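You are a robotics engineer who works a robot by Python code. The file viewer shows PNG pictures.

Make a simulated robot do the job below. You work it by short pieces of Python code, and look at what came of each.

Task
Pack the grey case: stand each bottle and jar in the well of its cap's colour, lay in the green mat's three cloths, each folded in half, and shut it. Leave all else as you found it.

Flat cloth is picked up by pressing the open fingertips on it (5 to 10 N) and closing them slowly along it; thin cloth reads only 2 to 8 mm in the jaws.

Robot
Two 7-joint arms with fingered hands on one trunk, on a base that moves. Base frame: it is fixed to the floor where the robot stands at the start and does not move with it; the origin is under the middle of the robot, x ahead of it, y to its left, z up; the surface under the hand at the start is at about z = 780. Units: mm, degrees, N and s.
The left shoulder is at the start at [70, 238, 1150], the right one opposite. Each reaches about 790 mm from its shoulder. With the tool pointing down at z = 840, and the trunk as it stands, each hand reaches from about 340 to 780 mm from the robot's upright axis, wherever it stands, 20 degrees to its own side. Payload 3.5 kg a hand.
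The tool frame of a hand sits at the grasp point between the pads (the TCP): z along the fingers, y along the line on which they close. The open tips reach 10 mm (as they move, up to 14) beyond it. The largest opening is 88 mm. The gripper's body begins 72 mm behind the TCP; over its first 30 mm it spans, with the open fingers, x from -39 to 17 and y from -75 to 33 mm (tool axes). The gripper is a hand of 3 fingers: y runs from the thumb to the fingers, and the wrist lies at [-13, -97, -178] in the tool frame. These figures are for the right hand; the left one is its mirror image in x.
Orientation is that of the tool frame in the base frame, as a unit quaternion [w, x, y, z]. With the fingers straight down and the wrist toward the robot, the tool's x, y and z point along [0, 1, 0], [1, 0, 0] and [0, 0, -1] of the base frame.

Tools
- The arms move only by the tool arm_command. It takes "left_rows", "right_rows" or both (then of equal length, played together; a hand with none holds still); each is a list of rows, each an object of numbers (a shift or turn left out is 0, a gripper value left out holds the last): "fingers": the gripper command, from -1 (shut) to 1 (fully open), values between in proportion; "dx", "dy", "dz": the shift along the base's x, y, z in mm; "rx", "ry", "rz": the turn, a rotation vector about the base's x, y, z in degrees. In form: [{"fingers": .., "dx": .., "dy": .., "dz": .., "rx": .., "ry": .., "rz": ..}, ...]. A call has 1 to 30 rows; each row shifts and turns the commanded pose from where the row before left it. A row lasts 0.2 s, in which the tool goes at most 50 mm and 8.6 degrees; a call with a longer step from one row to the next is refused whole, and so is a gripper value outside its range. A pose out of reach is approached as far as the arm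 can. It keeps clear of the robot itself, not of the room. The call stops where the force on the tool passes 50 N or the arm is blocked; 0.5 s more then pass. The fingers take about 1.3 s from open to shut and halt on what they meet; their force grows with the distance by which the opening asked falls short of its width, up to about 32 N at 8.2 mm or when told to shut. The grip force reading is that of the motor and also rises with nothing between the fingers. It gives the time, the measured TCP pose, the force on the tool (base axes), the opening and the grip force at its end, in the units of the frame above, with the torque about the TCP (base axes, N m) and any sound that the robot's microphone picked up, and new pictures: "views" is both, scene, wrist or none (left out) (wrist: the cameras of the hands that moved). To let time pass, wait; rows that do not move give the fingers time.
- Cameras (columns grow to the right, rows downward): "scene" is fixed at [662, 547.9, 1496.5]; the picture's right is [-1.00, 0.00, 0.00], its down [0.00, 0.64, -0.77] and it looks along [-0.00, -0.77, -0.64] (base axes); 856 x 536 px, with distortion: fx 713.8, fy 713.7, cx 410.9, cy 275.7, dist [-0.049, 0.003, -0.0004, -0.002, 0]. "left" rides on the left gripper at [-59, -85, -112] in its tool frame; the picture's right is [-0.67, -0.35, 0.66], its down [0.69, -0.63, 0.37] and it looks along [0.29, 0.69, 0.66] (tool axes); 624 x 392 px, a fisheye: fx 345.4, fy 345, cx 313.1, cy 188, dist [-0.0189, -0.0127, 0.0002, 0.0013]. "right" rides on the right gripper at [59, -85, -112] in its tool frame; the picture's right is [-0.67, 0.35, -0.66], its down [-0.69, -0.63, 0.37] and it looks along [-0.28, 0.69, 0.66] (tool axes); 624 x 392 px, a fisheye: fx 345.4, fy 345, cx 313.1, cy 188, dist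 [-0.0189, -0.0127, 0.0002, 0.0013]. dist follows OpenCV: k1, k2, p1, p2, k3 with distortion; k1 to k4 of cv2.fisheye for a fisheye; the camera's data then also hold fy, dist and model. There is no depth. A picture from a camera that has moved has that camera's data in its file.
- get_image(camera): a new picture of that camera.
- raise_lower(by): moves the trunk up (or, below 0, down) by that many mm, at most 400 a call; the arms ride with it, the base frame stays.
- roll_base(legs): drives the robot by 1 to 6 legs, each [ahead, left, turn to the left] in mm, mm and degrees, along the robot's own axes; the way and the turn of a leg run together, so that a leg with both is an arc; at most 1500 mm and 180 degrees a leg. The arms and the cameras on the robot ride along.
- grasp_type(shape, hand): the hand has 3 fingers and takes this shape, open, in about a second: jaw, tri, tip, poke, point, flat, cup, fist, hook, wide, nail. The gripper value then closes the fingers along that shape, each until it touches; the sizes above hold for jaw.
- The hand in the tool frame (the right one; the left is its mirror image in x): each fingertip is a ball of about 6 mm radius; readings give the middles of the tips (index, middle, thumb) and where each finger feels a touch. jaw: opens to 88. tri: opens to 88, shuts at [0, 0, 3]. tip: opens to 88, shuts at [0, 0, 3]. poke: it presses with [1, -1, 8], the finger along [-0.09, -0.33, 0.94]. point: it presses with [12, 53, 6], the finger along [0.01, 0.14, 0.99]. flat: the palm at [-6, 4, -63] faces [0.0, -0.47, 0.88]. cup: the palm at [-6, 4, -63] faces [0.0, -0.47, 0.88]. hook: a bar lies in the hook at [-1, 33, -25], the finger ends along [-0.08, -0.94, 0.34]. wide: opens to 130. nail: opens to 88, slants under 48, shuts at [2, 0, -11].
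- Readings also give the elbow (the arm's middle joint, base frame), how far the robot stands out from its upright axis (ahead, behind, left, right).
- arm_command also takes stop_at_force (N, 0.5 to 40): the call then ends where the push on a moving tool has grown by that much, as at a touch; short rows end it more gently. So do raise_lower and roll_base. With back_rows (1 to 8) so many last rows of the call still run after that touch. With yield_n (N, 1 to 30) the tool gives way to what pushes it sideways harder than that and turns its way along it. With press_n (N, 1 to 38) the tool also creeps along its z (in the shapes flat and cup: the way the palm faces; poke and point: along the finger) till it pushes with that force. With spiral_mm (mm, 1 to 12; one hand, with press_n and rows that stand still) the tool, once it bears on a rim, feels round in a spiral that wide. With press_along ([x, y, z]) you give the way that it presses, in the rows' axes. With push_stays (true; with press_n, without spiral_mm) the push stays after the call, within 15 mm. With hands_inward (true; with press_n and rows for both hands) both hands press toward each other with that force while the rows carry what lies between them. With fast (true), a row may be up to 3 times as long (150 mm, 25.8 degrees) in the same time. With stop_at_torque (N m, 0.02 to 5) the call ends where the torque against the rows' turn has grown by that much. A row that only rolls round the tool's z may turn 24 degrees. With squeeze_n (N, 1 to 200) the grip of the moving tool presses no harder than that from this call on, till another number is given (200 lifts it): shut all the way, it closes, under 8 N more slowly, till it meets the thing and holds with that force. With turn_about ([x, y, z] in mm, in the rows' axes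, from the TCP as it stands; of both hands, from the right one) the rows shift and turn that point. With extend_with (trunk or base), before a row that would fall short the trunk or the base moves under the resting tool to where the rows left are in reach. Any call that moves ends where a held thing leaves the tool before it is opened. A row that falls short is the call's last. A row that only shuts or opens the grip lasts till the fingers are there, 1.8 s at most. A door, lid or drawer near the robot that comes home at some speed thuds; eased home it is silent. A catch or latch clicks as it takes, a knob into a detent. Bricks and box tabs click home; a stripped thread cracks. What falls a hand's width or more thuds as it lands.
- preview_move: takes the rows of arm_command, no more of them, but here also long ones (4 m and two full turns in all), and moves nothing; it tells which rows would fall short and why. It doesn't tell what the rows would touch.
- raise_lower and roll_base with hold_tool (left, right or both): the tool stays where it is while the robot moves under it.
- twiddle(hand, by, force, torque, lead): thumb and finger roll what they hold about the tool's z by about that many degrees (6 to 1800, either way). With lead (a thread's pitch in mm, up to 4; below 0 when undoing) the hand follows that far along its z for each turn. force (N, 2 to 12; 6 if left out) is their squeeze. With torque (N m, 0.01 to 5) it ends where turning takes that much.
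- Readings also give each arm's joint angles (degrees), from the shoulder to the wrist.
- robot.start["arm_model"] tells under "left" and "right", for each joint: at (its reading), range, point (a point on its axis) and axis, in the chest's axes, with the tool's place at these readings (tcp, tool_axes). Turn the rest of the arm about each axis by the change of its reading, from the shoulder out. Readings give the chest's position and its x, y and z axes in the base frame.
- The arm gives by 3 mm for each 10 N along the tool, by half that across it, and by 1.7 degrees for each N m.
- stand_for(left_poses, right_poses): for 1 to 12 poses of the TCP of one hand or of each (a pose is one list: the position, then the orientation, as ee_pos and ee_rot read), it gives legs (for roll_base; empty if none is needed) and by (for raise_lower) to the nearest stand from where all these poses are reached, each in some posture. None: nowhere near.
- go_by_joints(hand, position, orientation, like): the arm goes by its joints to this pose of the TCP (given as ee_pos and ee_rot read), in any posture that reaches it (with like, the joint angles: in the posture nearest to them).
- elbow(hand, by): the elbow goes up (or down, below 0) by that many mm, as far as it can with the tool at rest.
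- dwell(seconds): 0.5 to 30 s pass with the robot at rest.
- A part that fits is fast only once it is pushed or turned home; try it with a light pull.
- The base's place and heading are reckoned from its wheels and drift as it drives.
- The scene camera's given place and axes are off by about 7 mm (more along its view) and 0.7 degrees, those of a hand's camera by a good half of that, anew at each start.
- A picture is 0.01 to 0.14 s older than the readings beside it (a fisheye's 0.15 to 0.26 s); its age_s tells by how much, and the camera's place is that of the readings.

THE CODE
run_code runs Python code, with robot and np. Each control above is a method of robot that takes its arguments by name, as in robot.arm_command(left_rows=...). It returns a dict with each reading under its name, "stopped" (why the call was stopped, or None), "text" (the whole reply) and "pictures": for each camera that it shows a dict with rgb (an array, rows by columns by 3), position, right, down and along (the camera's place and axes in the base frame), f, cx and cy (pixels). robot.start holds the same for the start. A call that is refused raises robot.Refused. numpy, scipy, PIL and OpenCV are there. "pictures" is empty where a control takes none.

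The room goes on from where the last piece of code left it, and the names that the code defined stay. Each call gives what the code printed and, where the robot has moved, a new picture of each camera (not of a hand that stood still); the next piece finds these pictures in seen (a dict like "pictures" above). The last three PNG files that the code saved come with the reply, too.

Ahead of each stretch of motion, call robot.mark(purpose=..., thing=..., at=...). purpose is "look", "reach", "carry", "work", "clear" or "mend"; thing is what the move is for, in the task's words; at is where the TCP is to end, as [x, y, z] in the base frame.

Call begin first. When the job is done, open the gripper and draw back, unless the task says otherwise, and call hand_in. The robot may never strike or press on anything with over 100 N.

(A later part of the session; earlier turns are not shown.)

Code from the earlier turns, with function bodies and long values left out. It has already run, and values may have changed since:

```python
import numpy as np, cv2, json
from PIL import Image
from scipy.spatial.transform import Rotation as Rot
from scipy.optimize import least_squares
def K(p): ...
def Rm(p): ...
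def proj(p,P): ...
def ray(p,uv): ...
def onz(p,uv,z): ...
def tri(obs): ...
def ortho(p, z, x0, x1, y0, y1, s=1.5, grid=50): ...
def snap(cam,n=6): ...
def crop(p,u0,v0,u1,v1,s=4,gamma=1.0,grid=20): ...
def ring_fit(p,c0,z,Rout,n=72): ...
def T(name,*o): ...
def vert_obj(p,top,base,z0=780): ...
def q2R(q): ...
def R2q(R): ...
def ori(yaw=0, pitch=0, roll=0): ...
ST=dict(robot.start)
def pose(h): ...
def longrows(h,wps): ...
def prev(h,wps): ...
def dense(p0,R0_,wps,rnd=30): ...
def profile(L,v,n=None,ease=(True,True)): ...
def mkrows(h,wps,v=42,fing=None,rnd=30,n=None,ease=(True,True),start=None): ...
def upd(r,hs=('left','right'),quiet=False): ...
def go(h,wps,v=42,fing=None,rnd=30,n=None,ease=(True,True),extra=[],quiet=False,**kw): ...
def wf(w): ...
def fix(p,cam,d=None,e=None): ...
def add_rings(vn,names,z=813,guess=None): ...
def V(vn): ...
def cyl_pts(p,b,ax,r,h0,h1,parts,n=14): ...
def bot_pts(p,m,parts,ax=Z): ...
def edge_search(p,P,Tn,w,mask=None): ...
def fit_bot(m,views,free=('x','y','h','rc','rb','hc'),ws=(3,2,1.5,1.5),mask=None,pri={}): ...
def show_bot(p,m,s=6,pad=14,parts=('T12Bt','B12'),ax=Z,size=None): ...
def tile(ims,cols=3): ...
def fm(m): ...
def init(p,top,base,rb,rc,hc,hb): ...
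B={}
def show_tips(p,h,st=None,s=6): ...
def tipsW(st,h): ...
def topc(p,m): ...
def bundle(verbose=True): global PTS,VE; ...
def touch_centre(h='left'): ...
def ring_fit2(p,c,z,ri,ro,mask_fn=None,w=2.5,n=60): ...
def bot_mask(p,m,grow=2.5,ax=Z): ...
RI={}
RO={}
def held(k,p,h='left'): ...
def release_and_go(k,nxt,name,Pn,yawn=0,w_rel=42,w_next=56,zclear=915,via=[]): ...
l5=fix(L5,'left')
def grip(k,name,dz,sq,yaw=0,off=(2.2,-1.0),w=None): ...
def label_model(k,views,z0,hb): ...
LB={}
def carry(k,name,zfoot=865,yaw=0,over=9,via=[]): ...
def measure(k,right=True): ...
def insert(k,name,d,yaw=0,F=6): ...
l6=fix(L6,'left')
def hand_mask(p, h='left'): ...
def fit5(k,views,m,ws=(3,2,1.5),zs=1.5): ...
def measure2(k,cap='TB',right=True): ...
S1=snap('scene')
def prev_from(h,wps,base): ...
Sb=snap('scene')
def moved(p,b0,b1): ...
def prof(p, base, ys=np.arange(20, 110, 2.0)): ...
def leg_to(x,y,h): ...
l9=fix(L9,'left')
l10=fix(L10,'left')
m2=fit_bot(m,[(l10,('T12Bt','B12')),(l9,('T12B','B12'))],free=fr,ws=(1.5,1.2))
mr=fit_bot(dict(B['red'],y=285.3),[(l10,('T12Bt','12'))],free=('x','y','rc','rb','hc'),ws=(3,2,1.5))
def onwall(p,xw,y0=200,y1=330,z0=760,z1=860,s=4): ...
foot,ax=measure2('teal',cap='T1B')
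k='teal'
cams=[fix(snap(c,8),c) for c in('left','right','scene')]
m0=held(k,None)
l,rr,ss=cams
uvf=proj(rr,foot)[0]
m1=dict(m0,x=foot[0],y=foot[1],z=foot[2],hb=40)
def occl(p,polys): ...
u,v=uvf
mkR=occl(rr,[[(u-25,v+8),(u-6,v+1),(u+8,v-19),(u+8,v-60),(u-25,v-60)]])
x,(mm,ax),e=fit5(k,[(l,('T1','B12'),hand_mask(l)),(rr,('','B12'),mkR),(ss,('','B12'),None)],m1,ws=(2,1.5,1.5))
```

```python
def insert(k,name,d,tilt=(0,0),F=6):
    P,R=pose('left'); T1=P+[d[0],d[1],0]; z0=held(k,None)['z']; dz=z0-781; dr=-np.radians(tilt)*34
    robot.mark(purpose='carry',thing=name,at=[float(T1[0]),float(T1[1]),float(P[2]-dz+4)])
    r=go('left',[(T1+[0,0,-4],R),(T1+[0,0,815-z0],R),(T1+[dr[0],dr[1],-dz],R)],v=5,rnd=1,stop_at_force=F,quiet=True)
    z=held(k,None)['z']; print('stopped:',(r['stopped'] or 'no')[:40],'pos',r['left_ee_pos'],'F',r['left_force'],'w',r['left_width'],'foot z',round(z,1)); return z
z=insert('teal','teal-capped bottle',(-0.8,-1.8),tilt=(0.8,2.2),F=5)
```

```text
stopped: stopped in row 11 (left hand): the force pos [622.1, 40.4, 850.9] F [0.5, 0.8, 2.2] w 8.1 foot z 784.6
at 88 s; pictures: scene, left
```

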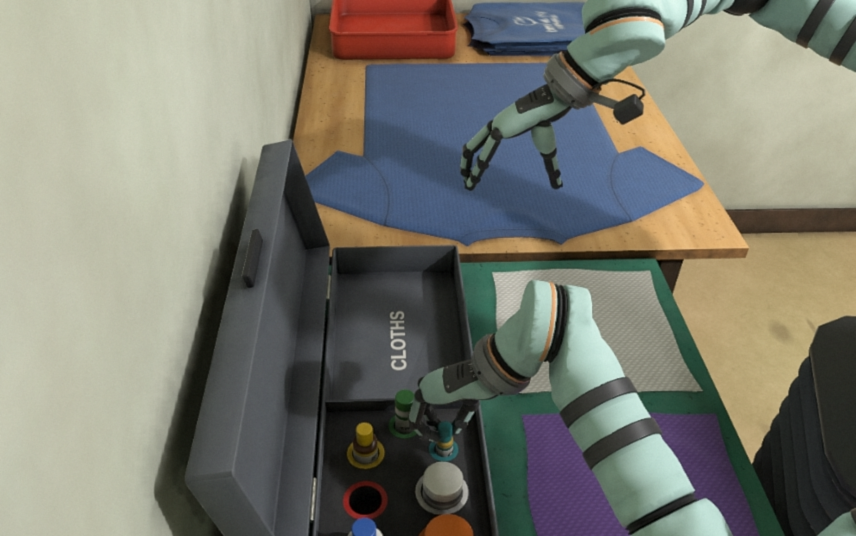

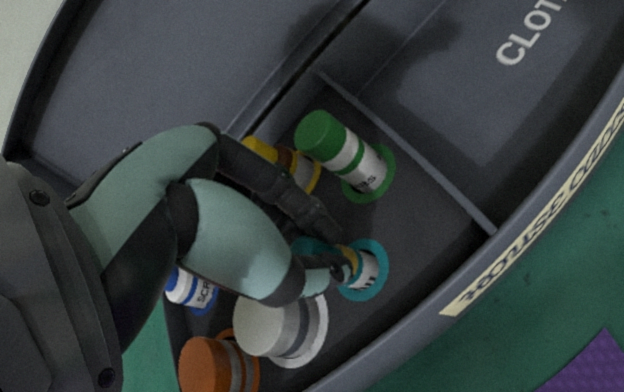

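```python
r=release_and_go('teal-capped bottle','red','red-capped bottle',(806,282.7,889),w_rel=32,w_next=48,zclear=905,via=[((690,275,905),ori(0))])
L11=snap('left'); l11=fix(L11,'left')
m=fit_bot(B['red'],[(l11,('T12B','12'))],free=('x','y','rc','hc'),ws=(2,1.5,1.2),mask=hand_mask(l11)); print(fm(m))
m2=fit_bot(m,[(l11,('T12B','12')),(l10,('T12B','12')),(l9,('12B','12'))],free=('x','y','h','rc','hc','rb'),ws=(1.5,1.2)); print(fm(m2))
tile([show_bot(l11,m,size=600,pad=25),show_bot(l11,m2,size=600,pad=25)]).save('a.png')
```

```text
left t 92.9 pos [806.6, 281.4, 889.2] roll,pitch,yaw [ 0.  -0.  -0.2] F [1.7, 0.7, 0.4] w 46.6 g 0.1 q [59.7, 43.4, -17.4, 49.6, 56.7, -75.0, 40.2] elb [427.0, 361.0, 1045.0]
  stopped: None {"left joints allow a turn about the tool's z of": [30.0, -50.0]}
{'x': 806.75, 'y': 285.72, 'z': 780.0, 'h': 80.44, 'rb': 16.59, 'rc': 15.44, 'hc': 20.0, 'hb': 45, 'rms': 0.38}
{'x': 806.67, 'y': 285.57, 'z': 780.0, 'h': 80.25, 'rb': 16.66, 'rc': 15.23, 'hc': 20.9, 'hb': 45, 'rms': 0.8}
at 93 s; pictures: scene, left, a.png
```

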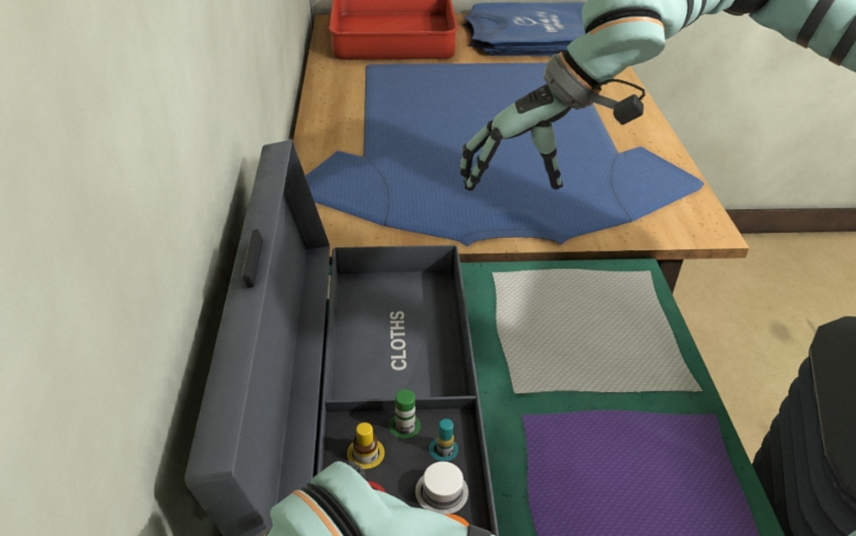

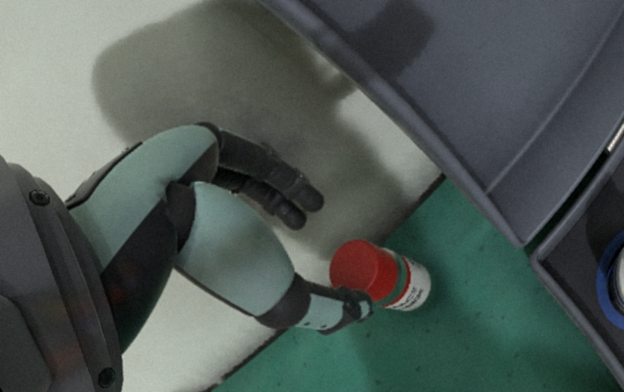

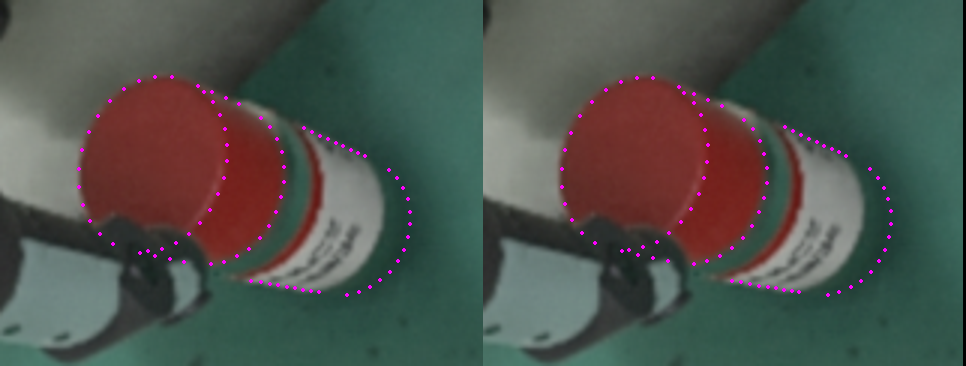

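```python
B['red']=dict(m,hc=20.5)
LB['red']=label_model('red',[l11],14,25); print(LB['red'])
l=grip('red','red-capped bottle',7.0,11,off=(2.5,-1.8),w=44)
show_bot(l,B['red'],size=600,pad=40).save('g.png')
if 20<ST['left_width']<34 and ST['left_gripper_force']>5:
    carry('red','red-capped bottle',zfoot=882,via=[(700,270,0)])
    foot,ax=measure2('red',cap='T1B')
```

```text
(17.05928546380926, 16.79761865612757, 25)
left t 95.0 pos [808.5, 283.6, 852.5] roll,pitch,yaw [ 0.  -0.2  0.2] F [2.4, 1.0, 0.6] w 24.4 g 7.7 q [59.1, 41.3, -18.5, 44.2, 54.0, -68.1, 37.2] elb [426.0, 352.0, 1036.0]
  stopped: None {'left_touch': [[-4.4, 12.3, 3.1], [6.5, 13.5, 4.3], [-0.7, -17.0, 3.0]], "left joints allow a turn about the tool's z of": [30.0, -40.0]}
tips [[-5.0, 16.3, 2.6], [8.7, 17.4, 4.1], [0.5, -20.6, 1.5]]
centre [ 2.65651617 -1.69252185 15.67115465]
left t 98.6 pos [710.2, 111.3, 898.7] roll,pitch,yaw [ 0.  -0.   0.2] F [1.0, 1.1, 0.7] w 24.1 g 8.0 q [56.5, 34.4, -26.7, 79.6, 54.6, -101.2, 78.9] elb [416.0, 324.0, 1005.0]
  stopped: None {'left_touch': [[-4.1, 12.4, 3.5], [7.5, 12.5, 4.2], [0.5, -16.2, 3.0]], "left joints allow a turn about the tool's z of": [90.0, -70.0]}
pred [708.65 113.42 826.2 ]
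ring off [ 0.34 -0.91] 60 0.2
ring off [-0.18 -1.15] 69 0.14
left only foot shift [ 0.76 -0.79]
foot [708.02 112.48 826.32] tilt deg (top toward x,y) [1.31 2.35] rms 0.2 shift [1.34 0.2 ]
at 99 s; pictures: scene, left, g.png, a.png
```

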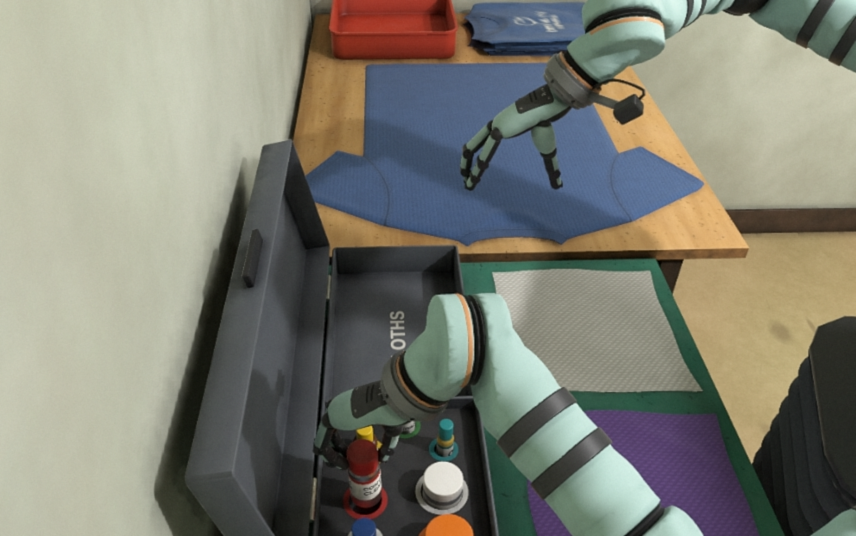

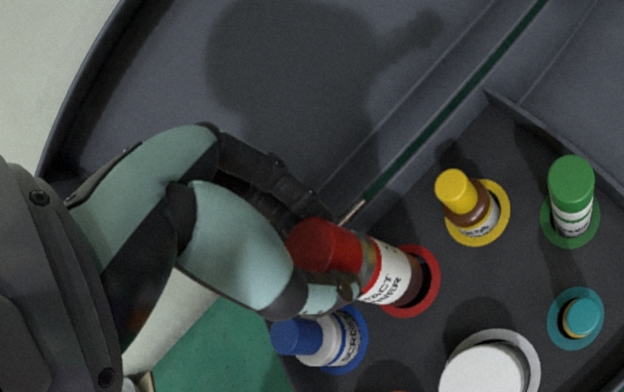

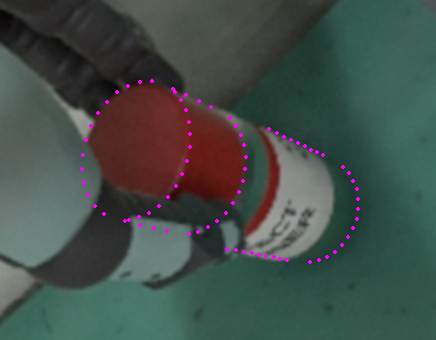

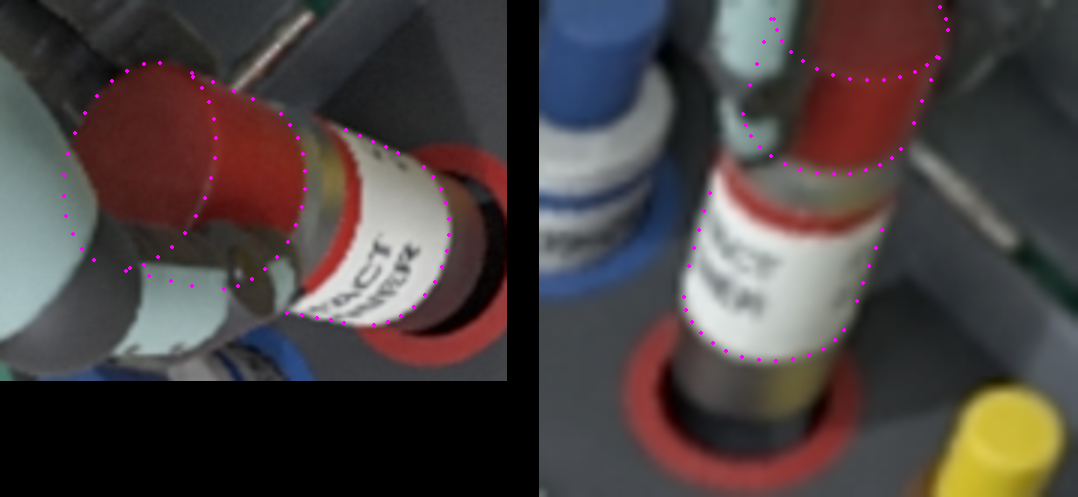

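```python
z=insert('red','red-capped bottle',(1.2,0.0),tilt=(1.1,2.0),F=5)
```

```text
stopped: stopped in row 11 (left hand): the force pos [711.3, 109.7, 857.2] F [0.8, -0.7, 0.5] w 23.7 foot z 784.7
at 102 s; pictures: scene, left
```

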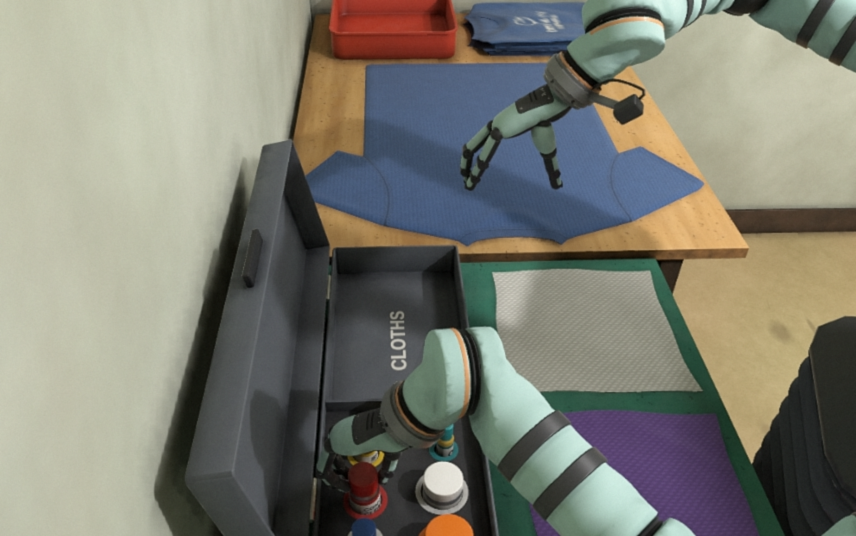

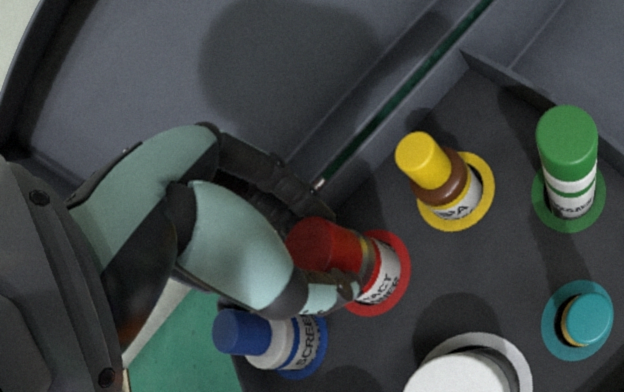

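```python
S2=snap('scene')
im=ortho(fix(S1,'scene'),782,230,570,-350,150,2.4); im.save('a.png')
ims=[np.array(ortho(p,782,330,560,0,560,1.3)) for p in(V('L1'),l5,l6,V('L0'))]
tile([Image.fromarray(i) for i in ims],2).save('b.png')
ortho(fix(Sb,'scene'),836,560,800,-340,30,3).save('c.png')
```

```text
at 102 s; pictures: a.png, b.png, c.png
```

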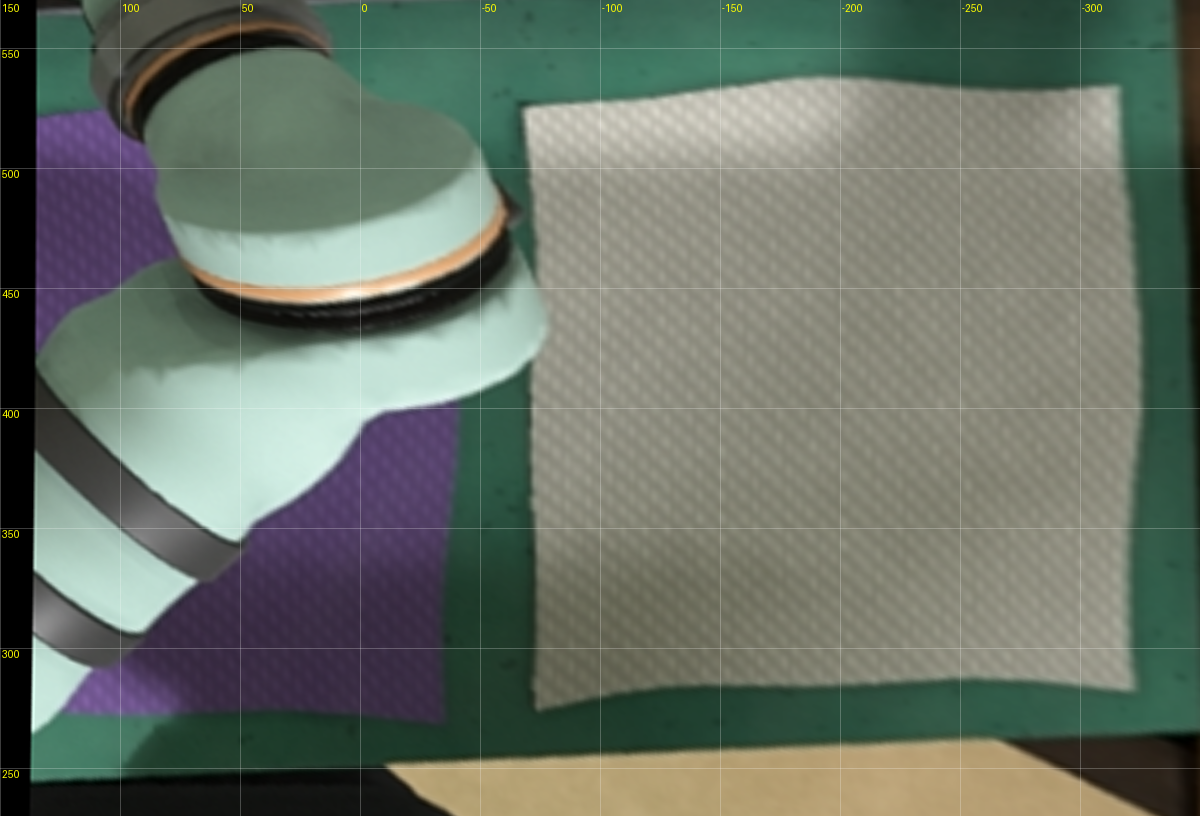

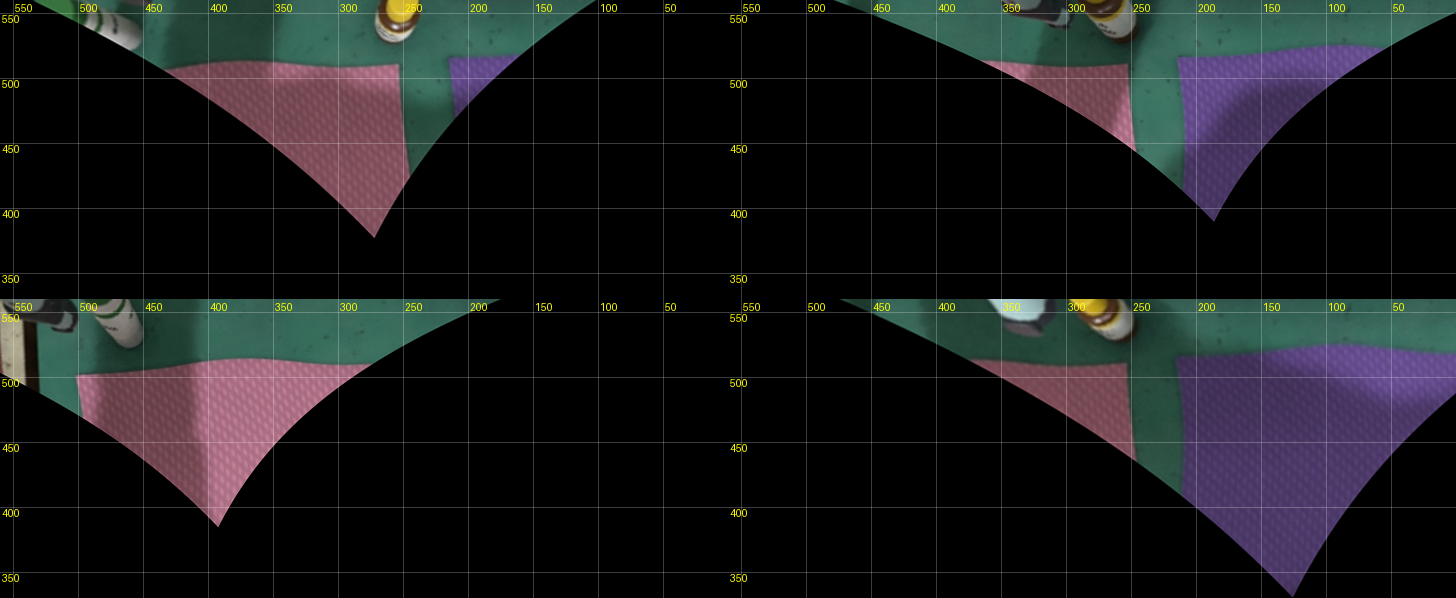

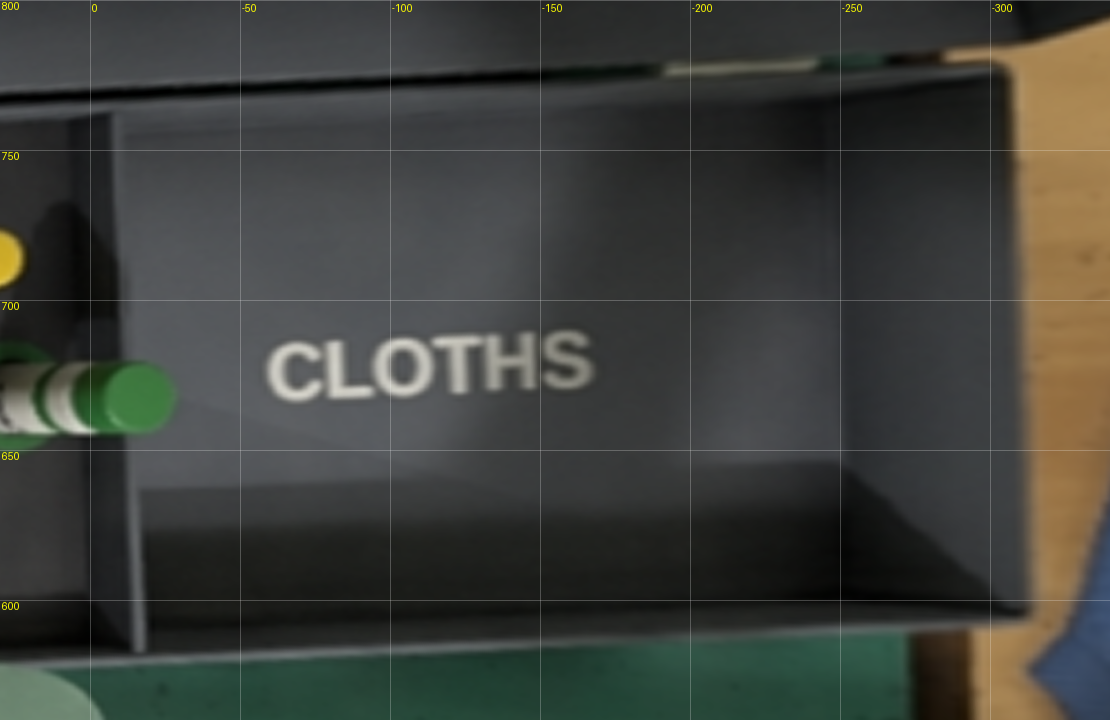

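```python
import re
def prev2(wl,wr,base):
    bx,by,bh=base; cx,cy,ch=ST['robot x, y, heading']; Rz=Rot.from_euler('z',ch-bh,degrees=True)
    f=lambda wps:[(Rz.apply(np.array(P,float)-[bx,by,0])+[cx,cy,0],Rz*Q) for P,Q in wps]
    t=robot.preview_move(left_rows=longrows('left',f(wl)),right_rows=longrows('right',f(wr)))['text']
    t=' || '.join(x for x in t.split('\n') if 'fingertips' not in x)
    t=re.sub(r'; the last pose.*?\)|; with extend_with.*?\)',')',t); return t[:330]
Q2=ori(2)
def pair(c,hw=100,yaw=2,Q=None):
    e=Rot.from_euler('z',yaw,degrees=True).apply([0,1,0]); c=np.array(c,float)
    return (c+hw*e,Q or ori(yaw)),(c-hw*e,Q or ori(yaw))
def seq(cs,**k):
    ps=[pair(c,**k) for c in cs]; return [p[0] for p in ps],[p[1] for p in ps]
CL={'white':(405,-197),'purple':(392,87),'pink':(381,371)}
for by in(80,40,0,-40,-80,-120):
    c=CL['purple']
    print('purple',by,prev2(*seq([(c[0]+40,c[1],920),(c[0],c[1],860),(c[0],c[1],788),(c[0],c[1],960)]),(0,by,2)))
for by in(0,-40,-80,-120,-160):
    print('bay',by,prev2(*seq([(450,by,950),(590,-162,950),(605,-162,890),(700,-160,800),(715,-160,900)]),(10,by,2)))
for by in(-80,-120,-160):
    c=CL['white']
    print('white',by,prev2(*seq([(c[0]+40,c[1],920),(c[0],c[1],860),(c[0],c[1],788),(c[0],c[1],960)]),(10,by,2)))
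```

```text
purple 80 right hand would fall short: row 2, 3, 4 (row 2: joint 5 at its end (1 is at the shoulder); short by 8.0 mm and 0.0 degrees; another posture of the arm reaches the last pose)
purple 40 right hand would fall short: row 3 (row 3: the arm would meet the robot's body; short by 8.0 mm and 0.0 degrees; another posture of the arm reaches the last pose)
purple 0 every row is in reach
purple -40 every row is in reach
purple -80 every row is in reach
purple -120 every row is in reach
bay 0 left hand would fall short: row 4, 5 (row 4: the arm is stretched; short by 42.0 mm and 0.0 degrees)
bay -40 left hand would fall short: row 4, 5 (row 4: the arm is stretched; short by 19.0 mm and 0.0 degrees)
bay -80 every row is in reach
bay -120 every row is in reach
bay -160 every row is in reach
white -80 right hand would fall short: row 2, 3, 4 (row 2: joint 5 at its end (1 is at the shoulder); short by 46.0 mm and 0.0 degrees; another posture of the arm reaches the last pose)
white -120 right hand would fall short: row 2, 3, 4 (row 2: joint 5 at its end (1 is at the shoulder); short by 49.0 mm and 0.0 degrees; another posture of the arm reaches the last pose)
white -160 right hand would fall short: row 2, 3, 4 (row 2: joint 5 at its end (1 is at the shoulder); short by 37.0 mm and 0.0 degrees; another posture of the arm reaches the last pose)
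at 102 s; pictures: scene
```

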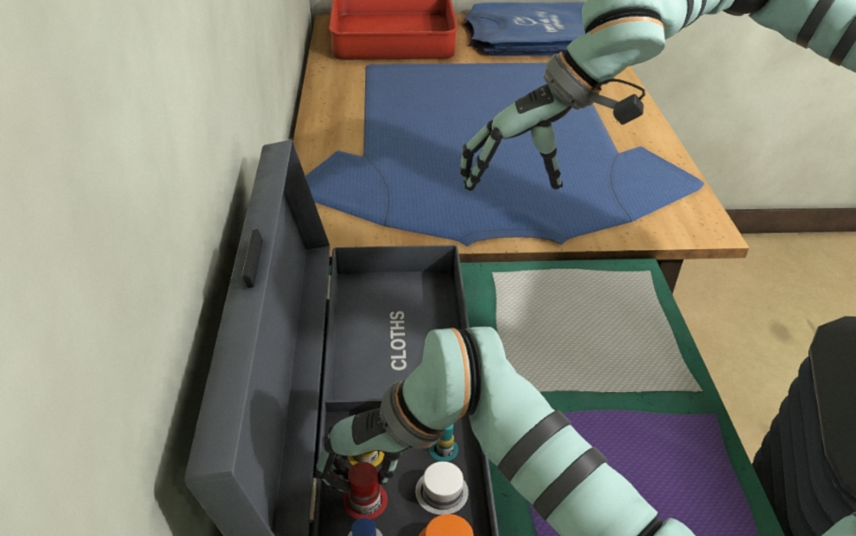

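```python
def short(t):
    if 'every row is in reach' in t: return 'ok'
    return ' '.join(f'{h[0]}:r{r}:{w[:16]}:{d}' for h,r,w,d in re.findall(r'(left|right) hand would fall short: row [\d, ]+ \(row (\d+): ([^;]+); short by ([\d.]+)',t)) or t[:80]
def cycle(c): return [(c[0]+60,c[1],930),(c[0],c[1],860),(c[0],c[1],788),(c[0],c[1],950),(590,-162,950),(605,-162,890),(700,-160,800),(715,-160,900)]
for base in[(-20,-120,2),(-40,-140,2),(-20,-160,2),(-40,-180,2),(10,-100,-10),(10,-130,-10),(10,-160,-10),(0,-130,-15),(-10,-160,-10),(-10,-130,-10),(-20,-150,-5),(0,-100,-20),(10,-130,-20),(-20,-100,-10)]:
    print(base,'| purple',short(prev2(*seq(cycle(CL['purple'])),base)),'| white',short(prev2(*seq(cycle(CL['white'])),base)))
```

```text
(-20, -120, 2) | purple l:r7:the arm is stret:17.0 | white l:r7:the arm is stret:17.0 r:r2:joint 5 at its e:25.0
(-40, -140, 2) | purple l:r7:the arm is stret:33.0 r:r7:the arm is stret:12.0 | white l:r7:the arm is stret:33.0 r:r2:joint 5 at its e:13.0
(-20, -160, 2) | purple l:r7:the arm is stret:6.0 | white l:r7:the arm is stret:6.0 r:r2:joint 5 at its e:19.0
(-40, -180, 2) | purple l:r7:the arm is stret:23.0 r:r7:the arm is stret:21.0 | white l:r7:the arm is stret:23.0 r:r3:joint 5 at its e:65.0
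(10, -100, -10) | purple l:r2:joint 4 at its e:22.0 r:r7:joint 7 at its e:7.0 | white r:r2:joint 5 at its e:19.0
(10, -130, -10) | purple l:r4:joint 1, 4 at it:29.0 r:r7:the arm is stret:12.0 | white r:r2:joint 5 at its e:13.0
(10, -160, -10) | purple l:r5:joint 1, 2 at it:53.0 r:r7:the arm is stret:19.0 | white r:r3:joint 5 at its e:72.0
(0, -130, -15) | purple l:r4:joint 1, 4 at it:50.0 r:r7:the arm is stret:47.0 | white r:r3:joint 5 at its e:58.0
(-10, -160, -10) | purple r:r7:the arm is stret:41.0 | white r:r3:joint 5 at its e:53.0
(-10, -130, -10) | purple r:r7:the arm is stret:34.0 | white r:r3:joint 5 at its e:71.0
(-20, -150, -5) | purple r:r7:the arm is stret:25.0 | white r:r3:joint 5 at its e:72.0
(0, -100, -20) | purple l:r2:joint 1, 4 at it:34.0 r:r7:joint 7 at its e:66.0 | white l:r4:joint 7 at its e:58.0 r:r3:joint 5 at its e:44.0
(10, -130, -20) | purple l:r4:joint 1, 4 at it:92.0 r:r7:the arm is stret:59.0 | white l:r4:joint 4 at its e:49.0 r:r3:joint 5 at its e:45.0
(-20, -100, -10) | purple l:r5:joint 1, 2 at it:122.0 r:r7:joint 7 at its e:39.0 | white r:r3:joint 5 at its e:68.0
at 102 s; pictures: scene
```

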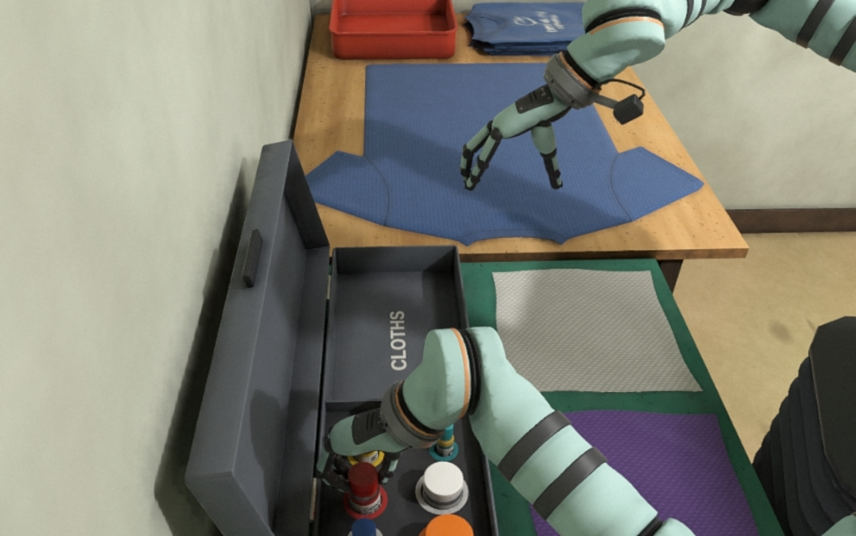

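```python
AM=robot.start['arm_model']
def chest(base=None):
    cp=np.array(ST['chest position']); ca=np.array(ST['chest axes']).T
    if base is not None:
        cx,cy,ch=ST['robot x, y, heading']; Rz=Rot.from_euler('z',base[2]-ch,degrees=True).as_matrix()
        cp=Rz@(cp-[cx,cy,0])+[base[0],base[1],0]; ca=Rz@ca
    return cp,ca
def fk(h,q,base=None):
    a=AM[h]; R=np.eye(3); t=np.zeros(3); pts=[]
    for i in range(7):
        p=np.array(a['point'][i]); ax=np.array(a['axis'][i]); ax=ax/np.linalg.norm(ax); Ri=Rot.from_rotvec(ax*np.radians(q[i]-a['at'][i])).as_matrix()
        pts.append(R@p+t); t=R@(p-Ri@p)+t; R=R@Ri
    cp,ca=chest(base)
    return ca@(R@np.array(a['tcp'])+t)+cp, Rot.from_matrix(ca@R@np.array(a['tool_axes']).T), np.array(pts)@ca.T+cp
for h in('left','right'):
    p,R,pts=fk(h,ST[h+'_joint angles']); print(p.round(1),ST[h+'_ee_pos'],np.degrees((R*q2R(ST[h+'_ee_rot']).inv()).magnitude()),pts[3].round(),ST[h+'_elbow'])
def ik(h,P,Q,q0,base=None,fixq=None,wq=.02):
    rg=np.array(AM[h]['range'])
    def f(q):
        p,R,_=fk(h,q,base); r=[p-P,(R*Q.inv()).as_rotvec(degrees=True)*3,(q-q0)*wq]
        if fixq: r.append([(q[fixq[0]]-fixq[1])*2])
        return np.concatenate(r)
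    r=least_squares(f,np.clip(q0,rg[:,0]+1e-3,rg[:,1]-1e-3),bounds=(rg[:,0],rg[:,1])); return r.x,np.linalg.norm(r.fun[:6])
base=(10,-130,2)
for nm,c in(('white',(405,-197,788)),('purple',(392,87,788)),('bay',(700,-160,800))):
    P,Q=pair(c)[1]; print(nm)
    for br,q0 in(('now',np.array([70,60,-60,110,-140,90,-140.])),('flip',np.array([40,40,-20,110,50,-100,50.]))):
        for q3 in(-100,-80,-60,-40,-20,0):
            q,e=ik('right',P,Q,q0,base,(2,q3))
            if e<1.5: print('  ',br,q.round(0),'elbow',fk('right',q,base)[2][3].round(0))
```

```text
[708.7 111.2 860.4] [711.3, 109.7, 857.2] 0.17139631014542514 [409. 322. 991.] [408.0, 322.0, 991.0]
[ 540.7 -151.4 1059.1] [543.9, -152.5, 1055.2] 0.29026163900920576 [ 238. -363. 1230.] [238.0, -363.0, 1229.0]
white
   flip [  71.   62. -100.  131.   41.  -85.  133.] elbow [ 310. -566. 1103.]
   flip [ 53.  62. -80. 131.  42. -90. 121.] elbow [ 272. -584. 1052.]
   flip [ 36.  57. -60. 131.  43. -95. 108.] elbow [ 227. -586.  995.]
   flip [  20.   45.  -40.  130.   41. -101.   90.] elbow [ 166. -557.  926.]
   flip [   5.   19.  -20.  129.   33. -104.   61.] elbow [  89. -456.  855.]
   flip [ -1. -20.  -0. 129.  16. -97.  17.] elbow [  49. -268.  860.]
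purple
   flip [  89.    7. -100.   95.   71. -100.  151.] elbow [ 373. -279. 1087.]
   flip [  66.    7.  -80.   95.   59. -118.  138.] elbow [ 334. -314.  983.]
   flip [  42.   -2.  -60.   95.   35. -122.  112.] elbow [ 243. -302.  898.]
   flip [  15.  -23.  -41.   94.   -6. -103.   71.] elbow [ 112. -228.  878.]
bay
   now [  86.   32. -100.   52. -124.   42. -131.] elbow [ 386. -408. 1106.]
   now [  77.   32.  -80.   52. -138.   51. -140.] elbow [ 376. -419. 1072.]
   now [  70.   29.  -60.   52. -153.   59. -151.] elbow [ 364. -417. 1038.]
   flip [  86.   32. -100.   52.   78.  -42.   71.] elbow [ 386. -408. 1106.]
   flip [ 77.  32. -80.  52.  69. -51.  66.] elbow [ 376. -419. 1072.]
   flip [ 70.  29. -60.  52.  59. -59.  61.] elbow [ 364. -417. 1038.]
   flip [ 63.  23. -40.  51.  48. -66.  53.] elbow [ 351. -403. 1006.]
   flip [ 59.  15. -20.  51.  35. -71.  44.] elbow [ 338. -377.  981.]
   flip [ 57.   6.  -0.  51.  21. -73.  34.] elbow [ 328. -342.  968.]
at 102 s; pictures: none, as the robot has not moved
```

```python
base=(10,-100,2)
qa=np.array(ST['right_joint angles'])
for tgt in[(430,-13,940),(440,-40,980)]:
  for q3 in(-80,-60):
    qb,e=ik('right',np.array(tgt,float),ori(2),np.array([60,20,-70,100,55,-118,120.]),base,(2,q3)); print(tgt,qb.round(0),round(e,2))
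    for t in np.linspace(0,1,7):
        p,R,pts=fk('right',qa*(1-t)+qb*t,base); print('   ',p.round(0),'z',R.apply([0,0,1]).round(2),'elb',pts[3].round(0))
for nm,c in(('white',(405,-197,788)),('purple',(392,87,788)),('bay',(705,-160,800))):
    P,Q=pair(c)[0]; print(nm)
    for q3 in(-60,-40,-20,0):
        q,e=ik('left',P,Q,np.array([40,40,-20,110,50,-100,50.]),base,(2,q3))
        if e<1.5: print('  ',q.round(0),'elbow',fk('left',q,base)[2][3].round(0))
```

```text
(430, -13, 940) [  96.   22.  -80.  109.   90. -116.  145.] 0.01
    [ 580. -145. 1059.] z [ 0. -0. -1.] elb [ 364. -445. 1230.]
    [ 489.    5. 1087.] z [-0.41  0.74 -0.53] elb [ 375. -423. 1218.]
    [ 463.   80. 1169.] z [-0.13  0.93  0.35] elb [ 383. -401. 1205.]
    [ 509.   91. 1185.] z [0.68 0.63 0.38] elb [ 389. -378. 1192.]
    [ 536.   74. 1107.] z [ 0.88  0.28 -0.38] elb [ 393. -355. 1179.]
    [ 500.   38. 1005.] z [ 0.41  0.09 -0.91] elb [ 394. -331. 1165.]
    [430. -13. 940.] z [ 0.  0. -1.] elb [ 393. -308. 1152.]
(430, -13, 940) [  74.   13.  -60.  108.   88. -145.  144.] 0.02
    [ 580. -145. 1059.] z [ 0. -0. -1.] elb [ 364. -445. 1230.]
    [ 487.   20. 1094.] z [-0.42  0.78 -0.45] elb [ 378. -421. 1200.]
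    [ 471.   83. 1196.] z [-0.1   0.84  0.54] elb [ 387. -398. 1167.]
    [ 539.   68. 1206.] z [0.78 0.39 0.5 ] elb [ 390. -374. 1133.]
    [ 566.   39. 1102.] z [ 0.92  0.08 -0.38] elb [ 388. -350. 1099.]
    [508.  11. 991.] z [ 0.4   0.   -0.92] elb [ 380. -326. 1066.]
    [430. -13. 940.] z [-0.  0. -1.] elb [ 366. -302. 1035.]
(440, -40, 980) [ 102.   30.  -80.  113.   95. -112.  142.] 0.01
    [ 580. -145. 1059.] z [ 0. -0. -1.] elb [ 364. -445. 1230.]
    [ 4.890e+02 -1.000e+00  1.095e+03] z [-0.41  0.74 -0.53] elb [ 372. -427. 1225.]
    [ 461.   70. 1185.] z [-0.14  0.93  0.34] elb [ 379. -410. 1219.]
    [ 506.   78. 1210.] z [0.66 0.64 0.39] elb [ 384. -392. 1214.]
    [ 537.   57. 1140.] z [ 0.89  0.29 -0.36] elb [ 388. -374. 1208.]
    [ 506.   17. 1044.] z [ 0.43  0.09 -0.9 ] elb [ 391. -355. 1202.]
    [440. -40. 980.] z [ 0.  0. -1.] elb [ 393. -337. 1196.]
(440, -40, 980) [  82.   22.  -60.  112.   97. -142.  146.] 0.02
    [ 580. -145. 1059.] z [ 0. -0. -1.] elb [ 364. -445. 1230.]
    [ 485.   15. 1106.] z [-0.42  0.79 -0.45] elb [ 376. -426. 1208.]
    [ 470.   73. 1216.] z [-0.09  0.84  0.54] elb [ 384. -407. 1185.]
    [ 538.   56. 1233.] z [0.78 0.4  0.49] elb [ 389. -388. 1160.]
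    [ 566.   25. 1136.] z [ 0.91  0.1  -0.39] elb [ 391. -369. 1136.]
    [ 514.   -8. 1030.] z [ 0.4   0.02 -0.92] elb [ 390. -350. 1111.]
    [440. -40. 980.] z [-0.  0. -1.] elb [ 385. -331. 1086.]
white
   [  39.   16.  -60.  112.   42. -123.  114.] elbow [232. 182. 897.]
   [  15.   -6.  -40.  111.   11. -111.   74.] elbow [111.  90. 850.]
purple
   [ 32.  77. -60. 131.  37. -71. 101.] elbow [ 149.  422. 1072.]
   [ 17.  69. -40. 131.  41. -76.  89.] elbow [ 112.  413. 1022.]
   [  4.  51. -20. 130.  44. -85.  70.] elbow [ 63. 369. 944.]
   [ -2.  18.  -0. 129.  43. -98.  41.] elbow [ 28. 234. 857.]
bay
   [ 82.   1. -60.  16.  57. -52.  56.] elbow [ 349.   52. 1061.]
   [ 80.  -1. -40.  16.  39. -54.  53.] elbow [ 347.   50. 1058.]
   [ 78.  -3. -20.  16.  22. -55.  50.] elbow [ 345.   47. 1055.]
   [ 78.  -6.  -0.  15.   4. -55.  46.] elbow [ 343.   44. 1054.]
at 102 s; pictures: none, as the robot has not moved
```

```python
for base in[(10,-120,2),(15,-125,2),(20,-120,2),(20,-140,2),(15,-140,0),(25,-110,2)]:
    print(base,[short(prev_from('left',seq(cycle(CL[k]))[0],base).replace('ok','every row is in reach')) for k in('purple','white')],
      ik('left',*pair((712,-160,800))[0],np.array([70,10,-20,50,30,-60,50.]),base)[0].round(0))
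    for k in('purple','white'):
        c=CL[k]; q,e=ik('right',*pair((c[0],c[1],788))[1],np.array([60,20,-70,100,55,-118,120.]),base); print('   right',k,q.round(0),round(e,2),fk('right',q,base)[2][3].round(0))
```

```text
(10, -120, 2) ['ok', 'ok'] [ 79.  -1. -24.  13.  27. -52.  47.]
   right purple [  56.    7.  -72.   97.   52. -122.  130.] 0.0 [ 306. -316.  945.]
   right white [ 44.  63. -69. 131.  42. -90. 113.] 0.02 [ 245. -585. 1030.]
(15, -125, 2) ['ok', 'ok'] [ 73.   2. -24.  27.  27. -61.  51.]
   right purple [  56.    6.  -73.   97.   52. -123.  131.] 0.0 [ 309. -315.  944.]
   right white [ 44.  62. -70. 132.  42. -92. 115.] 0.02 [ 251. -587. 1026.]
(20, -120, 2) ['ok', 'ok'] [ 71.   2. -24.  31.  27. -63.  52.]
   right purple [  55.    6.  -73.   99.   52. -125.  132.] 0.0 [ 311. -315.  940.]
   right white [ 43.  63. -70. 133.  41. -92. 115.] 0.02 [ 252. -587. 1030.]
(20, -140, 2) ['ok', 'ok'] [ 68.   4. -24.  36.  28. -66.  51.]
   right purple [  57.    3.  -73.   94.   52. -123.  132.] 0.0 [ 311. -315.  945.]
   right white [ 44.  59. -70. 132.  43. -96. 117.] 0.01 [ 262. -592. 1016.]
(15, -140, 0) ['ok', 'ok'] [ 66.   7. -23.  39.  28. -67.  52.]
   right purple [  58.    1.  -74.   92.   51. -120.  129.] 0.0 [ 303. -316.  951.]
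   right white [ 46.  56. -70. 130.  44. -95. 114.] 0.01 [ 250. -590. 1012.]
(25, -110, 2) ['[4|joint 4 at its end (1 |41.0/0.0]', 'ok'] [ 70.   1. -25.  32.  26. -65.  54.]
   right purple [  54.    8.  -73.  102.   52. -126.  132.] 0.01 [ 314. -314.  936.]
   right white [ 43.  65. -71. 134.  40. -90. 115.] 0.02 [ 250. -584. 1037.]
at 102 s; pictures: scene
```

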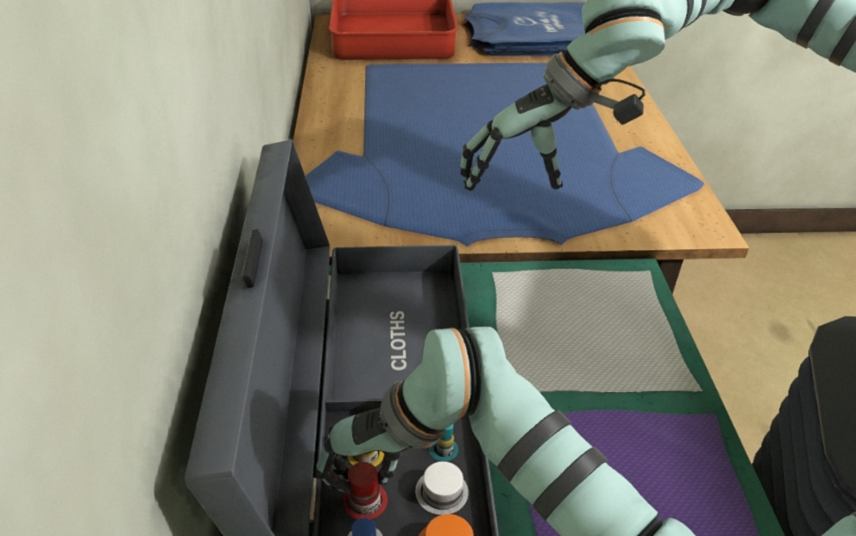

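```python
BASE=(15,-130,1)
def pre_roll(P,yaw,base):
    cx,cy,ch=ST['robot x, y, heading']; Rz=Rot.from_euler('z',ch-base[2],degrees=True)
    return Rz.apply(np.array(P,float)-[base[0],base[1],0])+[cx,cy,0],ori(yaw+ch-base[2])
P,R=pose('left')
robot.mark(purpose='clear',thing='red-capped bottle',at=[float(P[0]),float(P[1]),915.])
upd(robot.arm_command(left_rows=[dict(fingers=wf(42))],squeeze_n=200),('left',),True)
robot.mark(purpose='reach',thing='purple cloth',at=[390.,187.,790.])
T1,Q1=pre_roll((415,187,915),1,BASE); print(T1)
r=go('left',[((P[0],P[1],915),R),(T1,Q1)],fing=[wf(42),wf(50)],rnd=25)
r=upd(robot.roll_base(legs=[leg_to(*BASE)])); print(r['robot x, y, heading'],r['stands out'])
```

```text
[497.2057996  254.77089403 915.        ]
left t 105.6 pos [497.3, 254.9, 914.8] roll,pitch,yaw [  0.   -0.  -17.4] F [0.4, -0.3, -0.6] w 50.7 g 0.0 q [10.3, 59.8, -0.1, 137.1, 76.0, -103.7, 74.5] elb [263.0, 524.0, 993.0]
  stopped: None {"left joints allow a turn about the tool's z of": [300.0, -40.0]}
left t 107.7 pos [412.3, 187.6, 914.9] roll,pitch,yaw [0.2 0.  1.5] F [0.4, -0.9, -1.2] w 50.7 g 0.1 q [10.3, 59.8, -0.2, 137.2, 76.0, -103.7, 74.5] elb [104.0, 368.0, 992.0]
right t 107.7 pos [587.9, -182.9, 1055.1] roll,pitch,yaw [-0.1 -0.3 17.8] F [1.3, 2.3, 0.0] w 87.7 g 0.1 q [101.9, 51.7, -75.9, 97.2, -130.7, 80.4, -146.1] elb [366.0, -480.0, 1229.0]
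  stopped: None {}
[13.6, -131.5, 1.5] [640.0, 250.0, 580.0, 420.0]
at 108 s; pictures: scene, right, left
```

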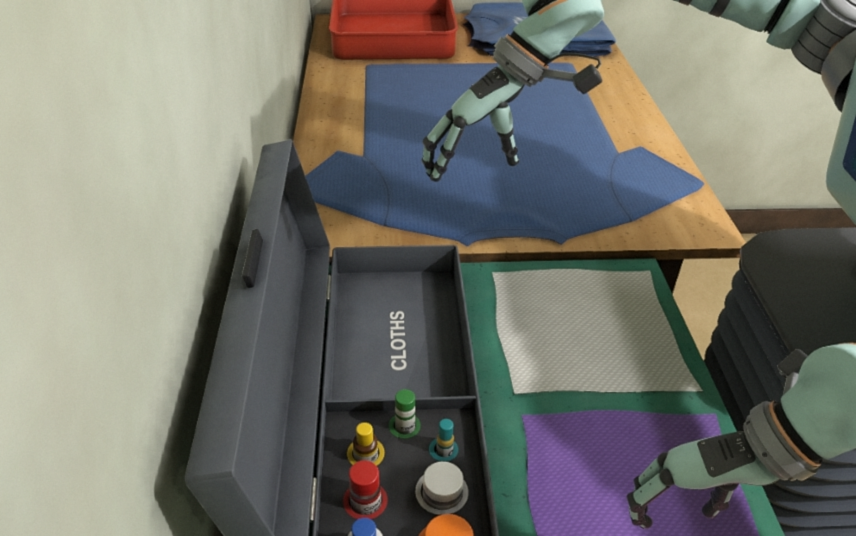

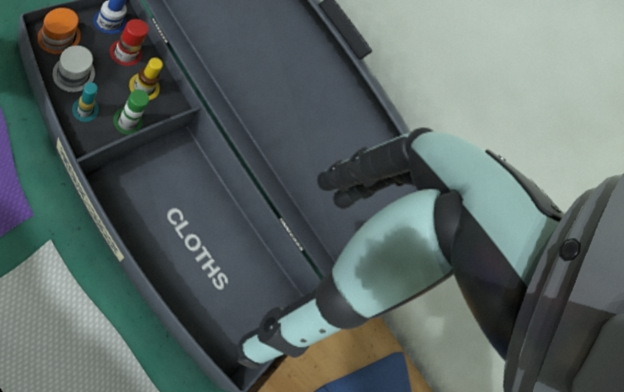

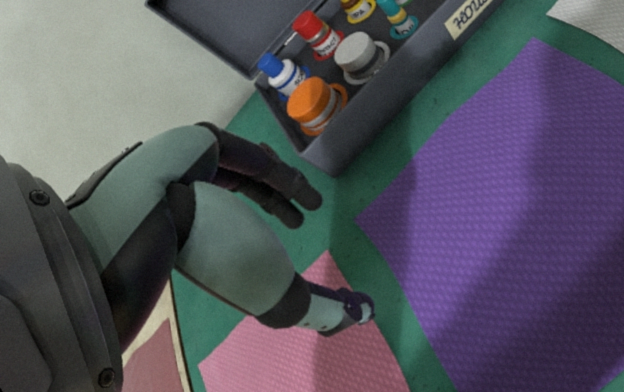

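```python
l12=fix(snap('left'),'left'); R12=snap('right'); r12=fix(R12,'right')
print('purple corners',onz(l12,(356,219),782).round(1),onz(l12,(534,38),782).round(1),'pink',onz(l12,(328,251),782).round(1),onz(l12,(198,364),782).round(1))
print('right: white corner',onz(r12,(52,240),782).round(1),'purple',onz(r12,(32,217),782).round(1))
ortho(l12,782,300,560,-100,540,2).save('a.png')
tgt=np.array([415,-13,915.])
qb,e=ik('right',tgt,ori(1),np.array([75,12,-72,103,75,-125,140.]),None,(2,-72)); print(qb.round(0),e)
qa=np.array(ST['right_joint angles'])
for t in np.linspace(0,1,7):
    p,R,pts=fk('right',qa*(1-t)+qb*t); print('   ',p.round(0),'z',R.apply([0,0,1]).round(2),'elb',pts[3].round(0))
```

```text
purple corners [512.8 213.8 782. ] [516.5 -31.2 782. ] pink [506.8 254.5 782. ] [499.5 504.4 782. ]
right: white corner [527.5 -68.2 782. ] purple [517.2 -34.9 782. ]
[  83.   11.  -72.  103.   86. -132.  148.] 0.005684867413640097
    [ 584. -182. 1059.] z [ 0. -0. -1.] elb [ 366. -480. 1229.]
    [ 495.  -18. 1084.] z [-0.41  0.77 -0.49] elb [ 380. -452. 1205.]
    [ 475.   57. 1170.] z [-0.1   0.89  0.45] elb [ 390. -424. 1179.]
    [ 530.   63. 1177.] z [0.75 0.51 0.43] elb [ 395. -395. 1152.]
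    [ 552.   46. 1082.] z [ 0.9   0.18 -0.4 ] elb [ 394. -366. 1125.]
    [498.  19. 973.] z [ 0.4   0.05 -0.92] elb [ 389. -337. 1098.]
    [415. -13. 915.] z [-0.  0. -1.] elb [ 378. -308. 1072.]
at 108 s; pictures: a.png
```

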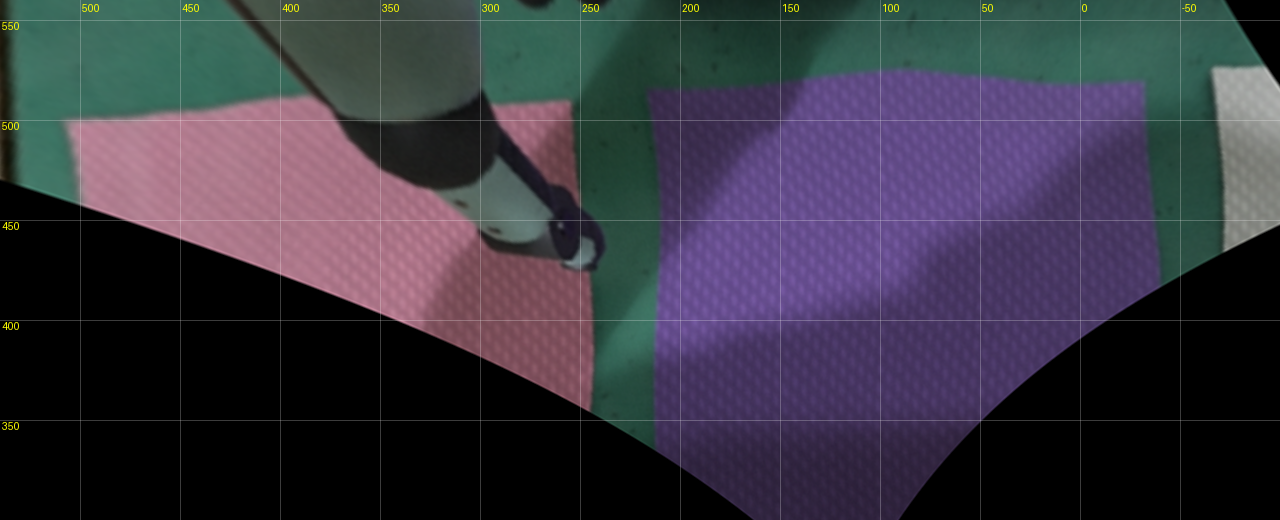

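```python
robot.mark(purpose='reach',thing='purple cloth',at=[393.,-15.,790.])
try:
    r=upd(robot.go_by_joints(hand='right',position=[415.,-15.,915.],orientation=R2q(ori(1)),like=[float(x) for x in qb]))
except robot.Refused as ex: print('refused',ex)
```

```text
left t 112.9 pos [412.0, 189.3, 914.4] roll,pitch,yaw [ 0.  -0.   1.5] F [0.7, -0.6, 0.0] w 50.7 g 0.1 q [10.4, 59.6, -0.3, 137.1, 76.0, -104.0, 74.5] elb [104.0, 368.0, 992.0]
right t 112.9 pos [414.9, -14.9, 914.7] roll,pitch,yaw [-0.   0.2  0.9] F [1.3, 2.5, -0.3] w 87.7 g 0.0 q [84.1, 11.6, -73.0, 104.3, 86.9, -131.6, 149.8] elb [381.0, -310.0, 1079.0]
  stopped: None {}
at 113 s; pictures: scene, right
```

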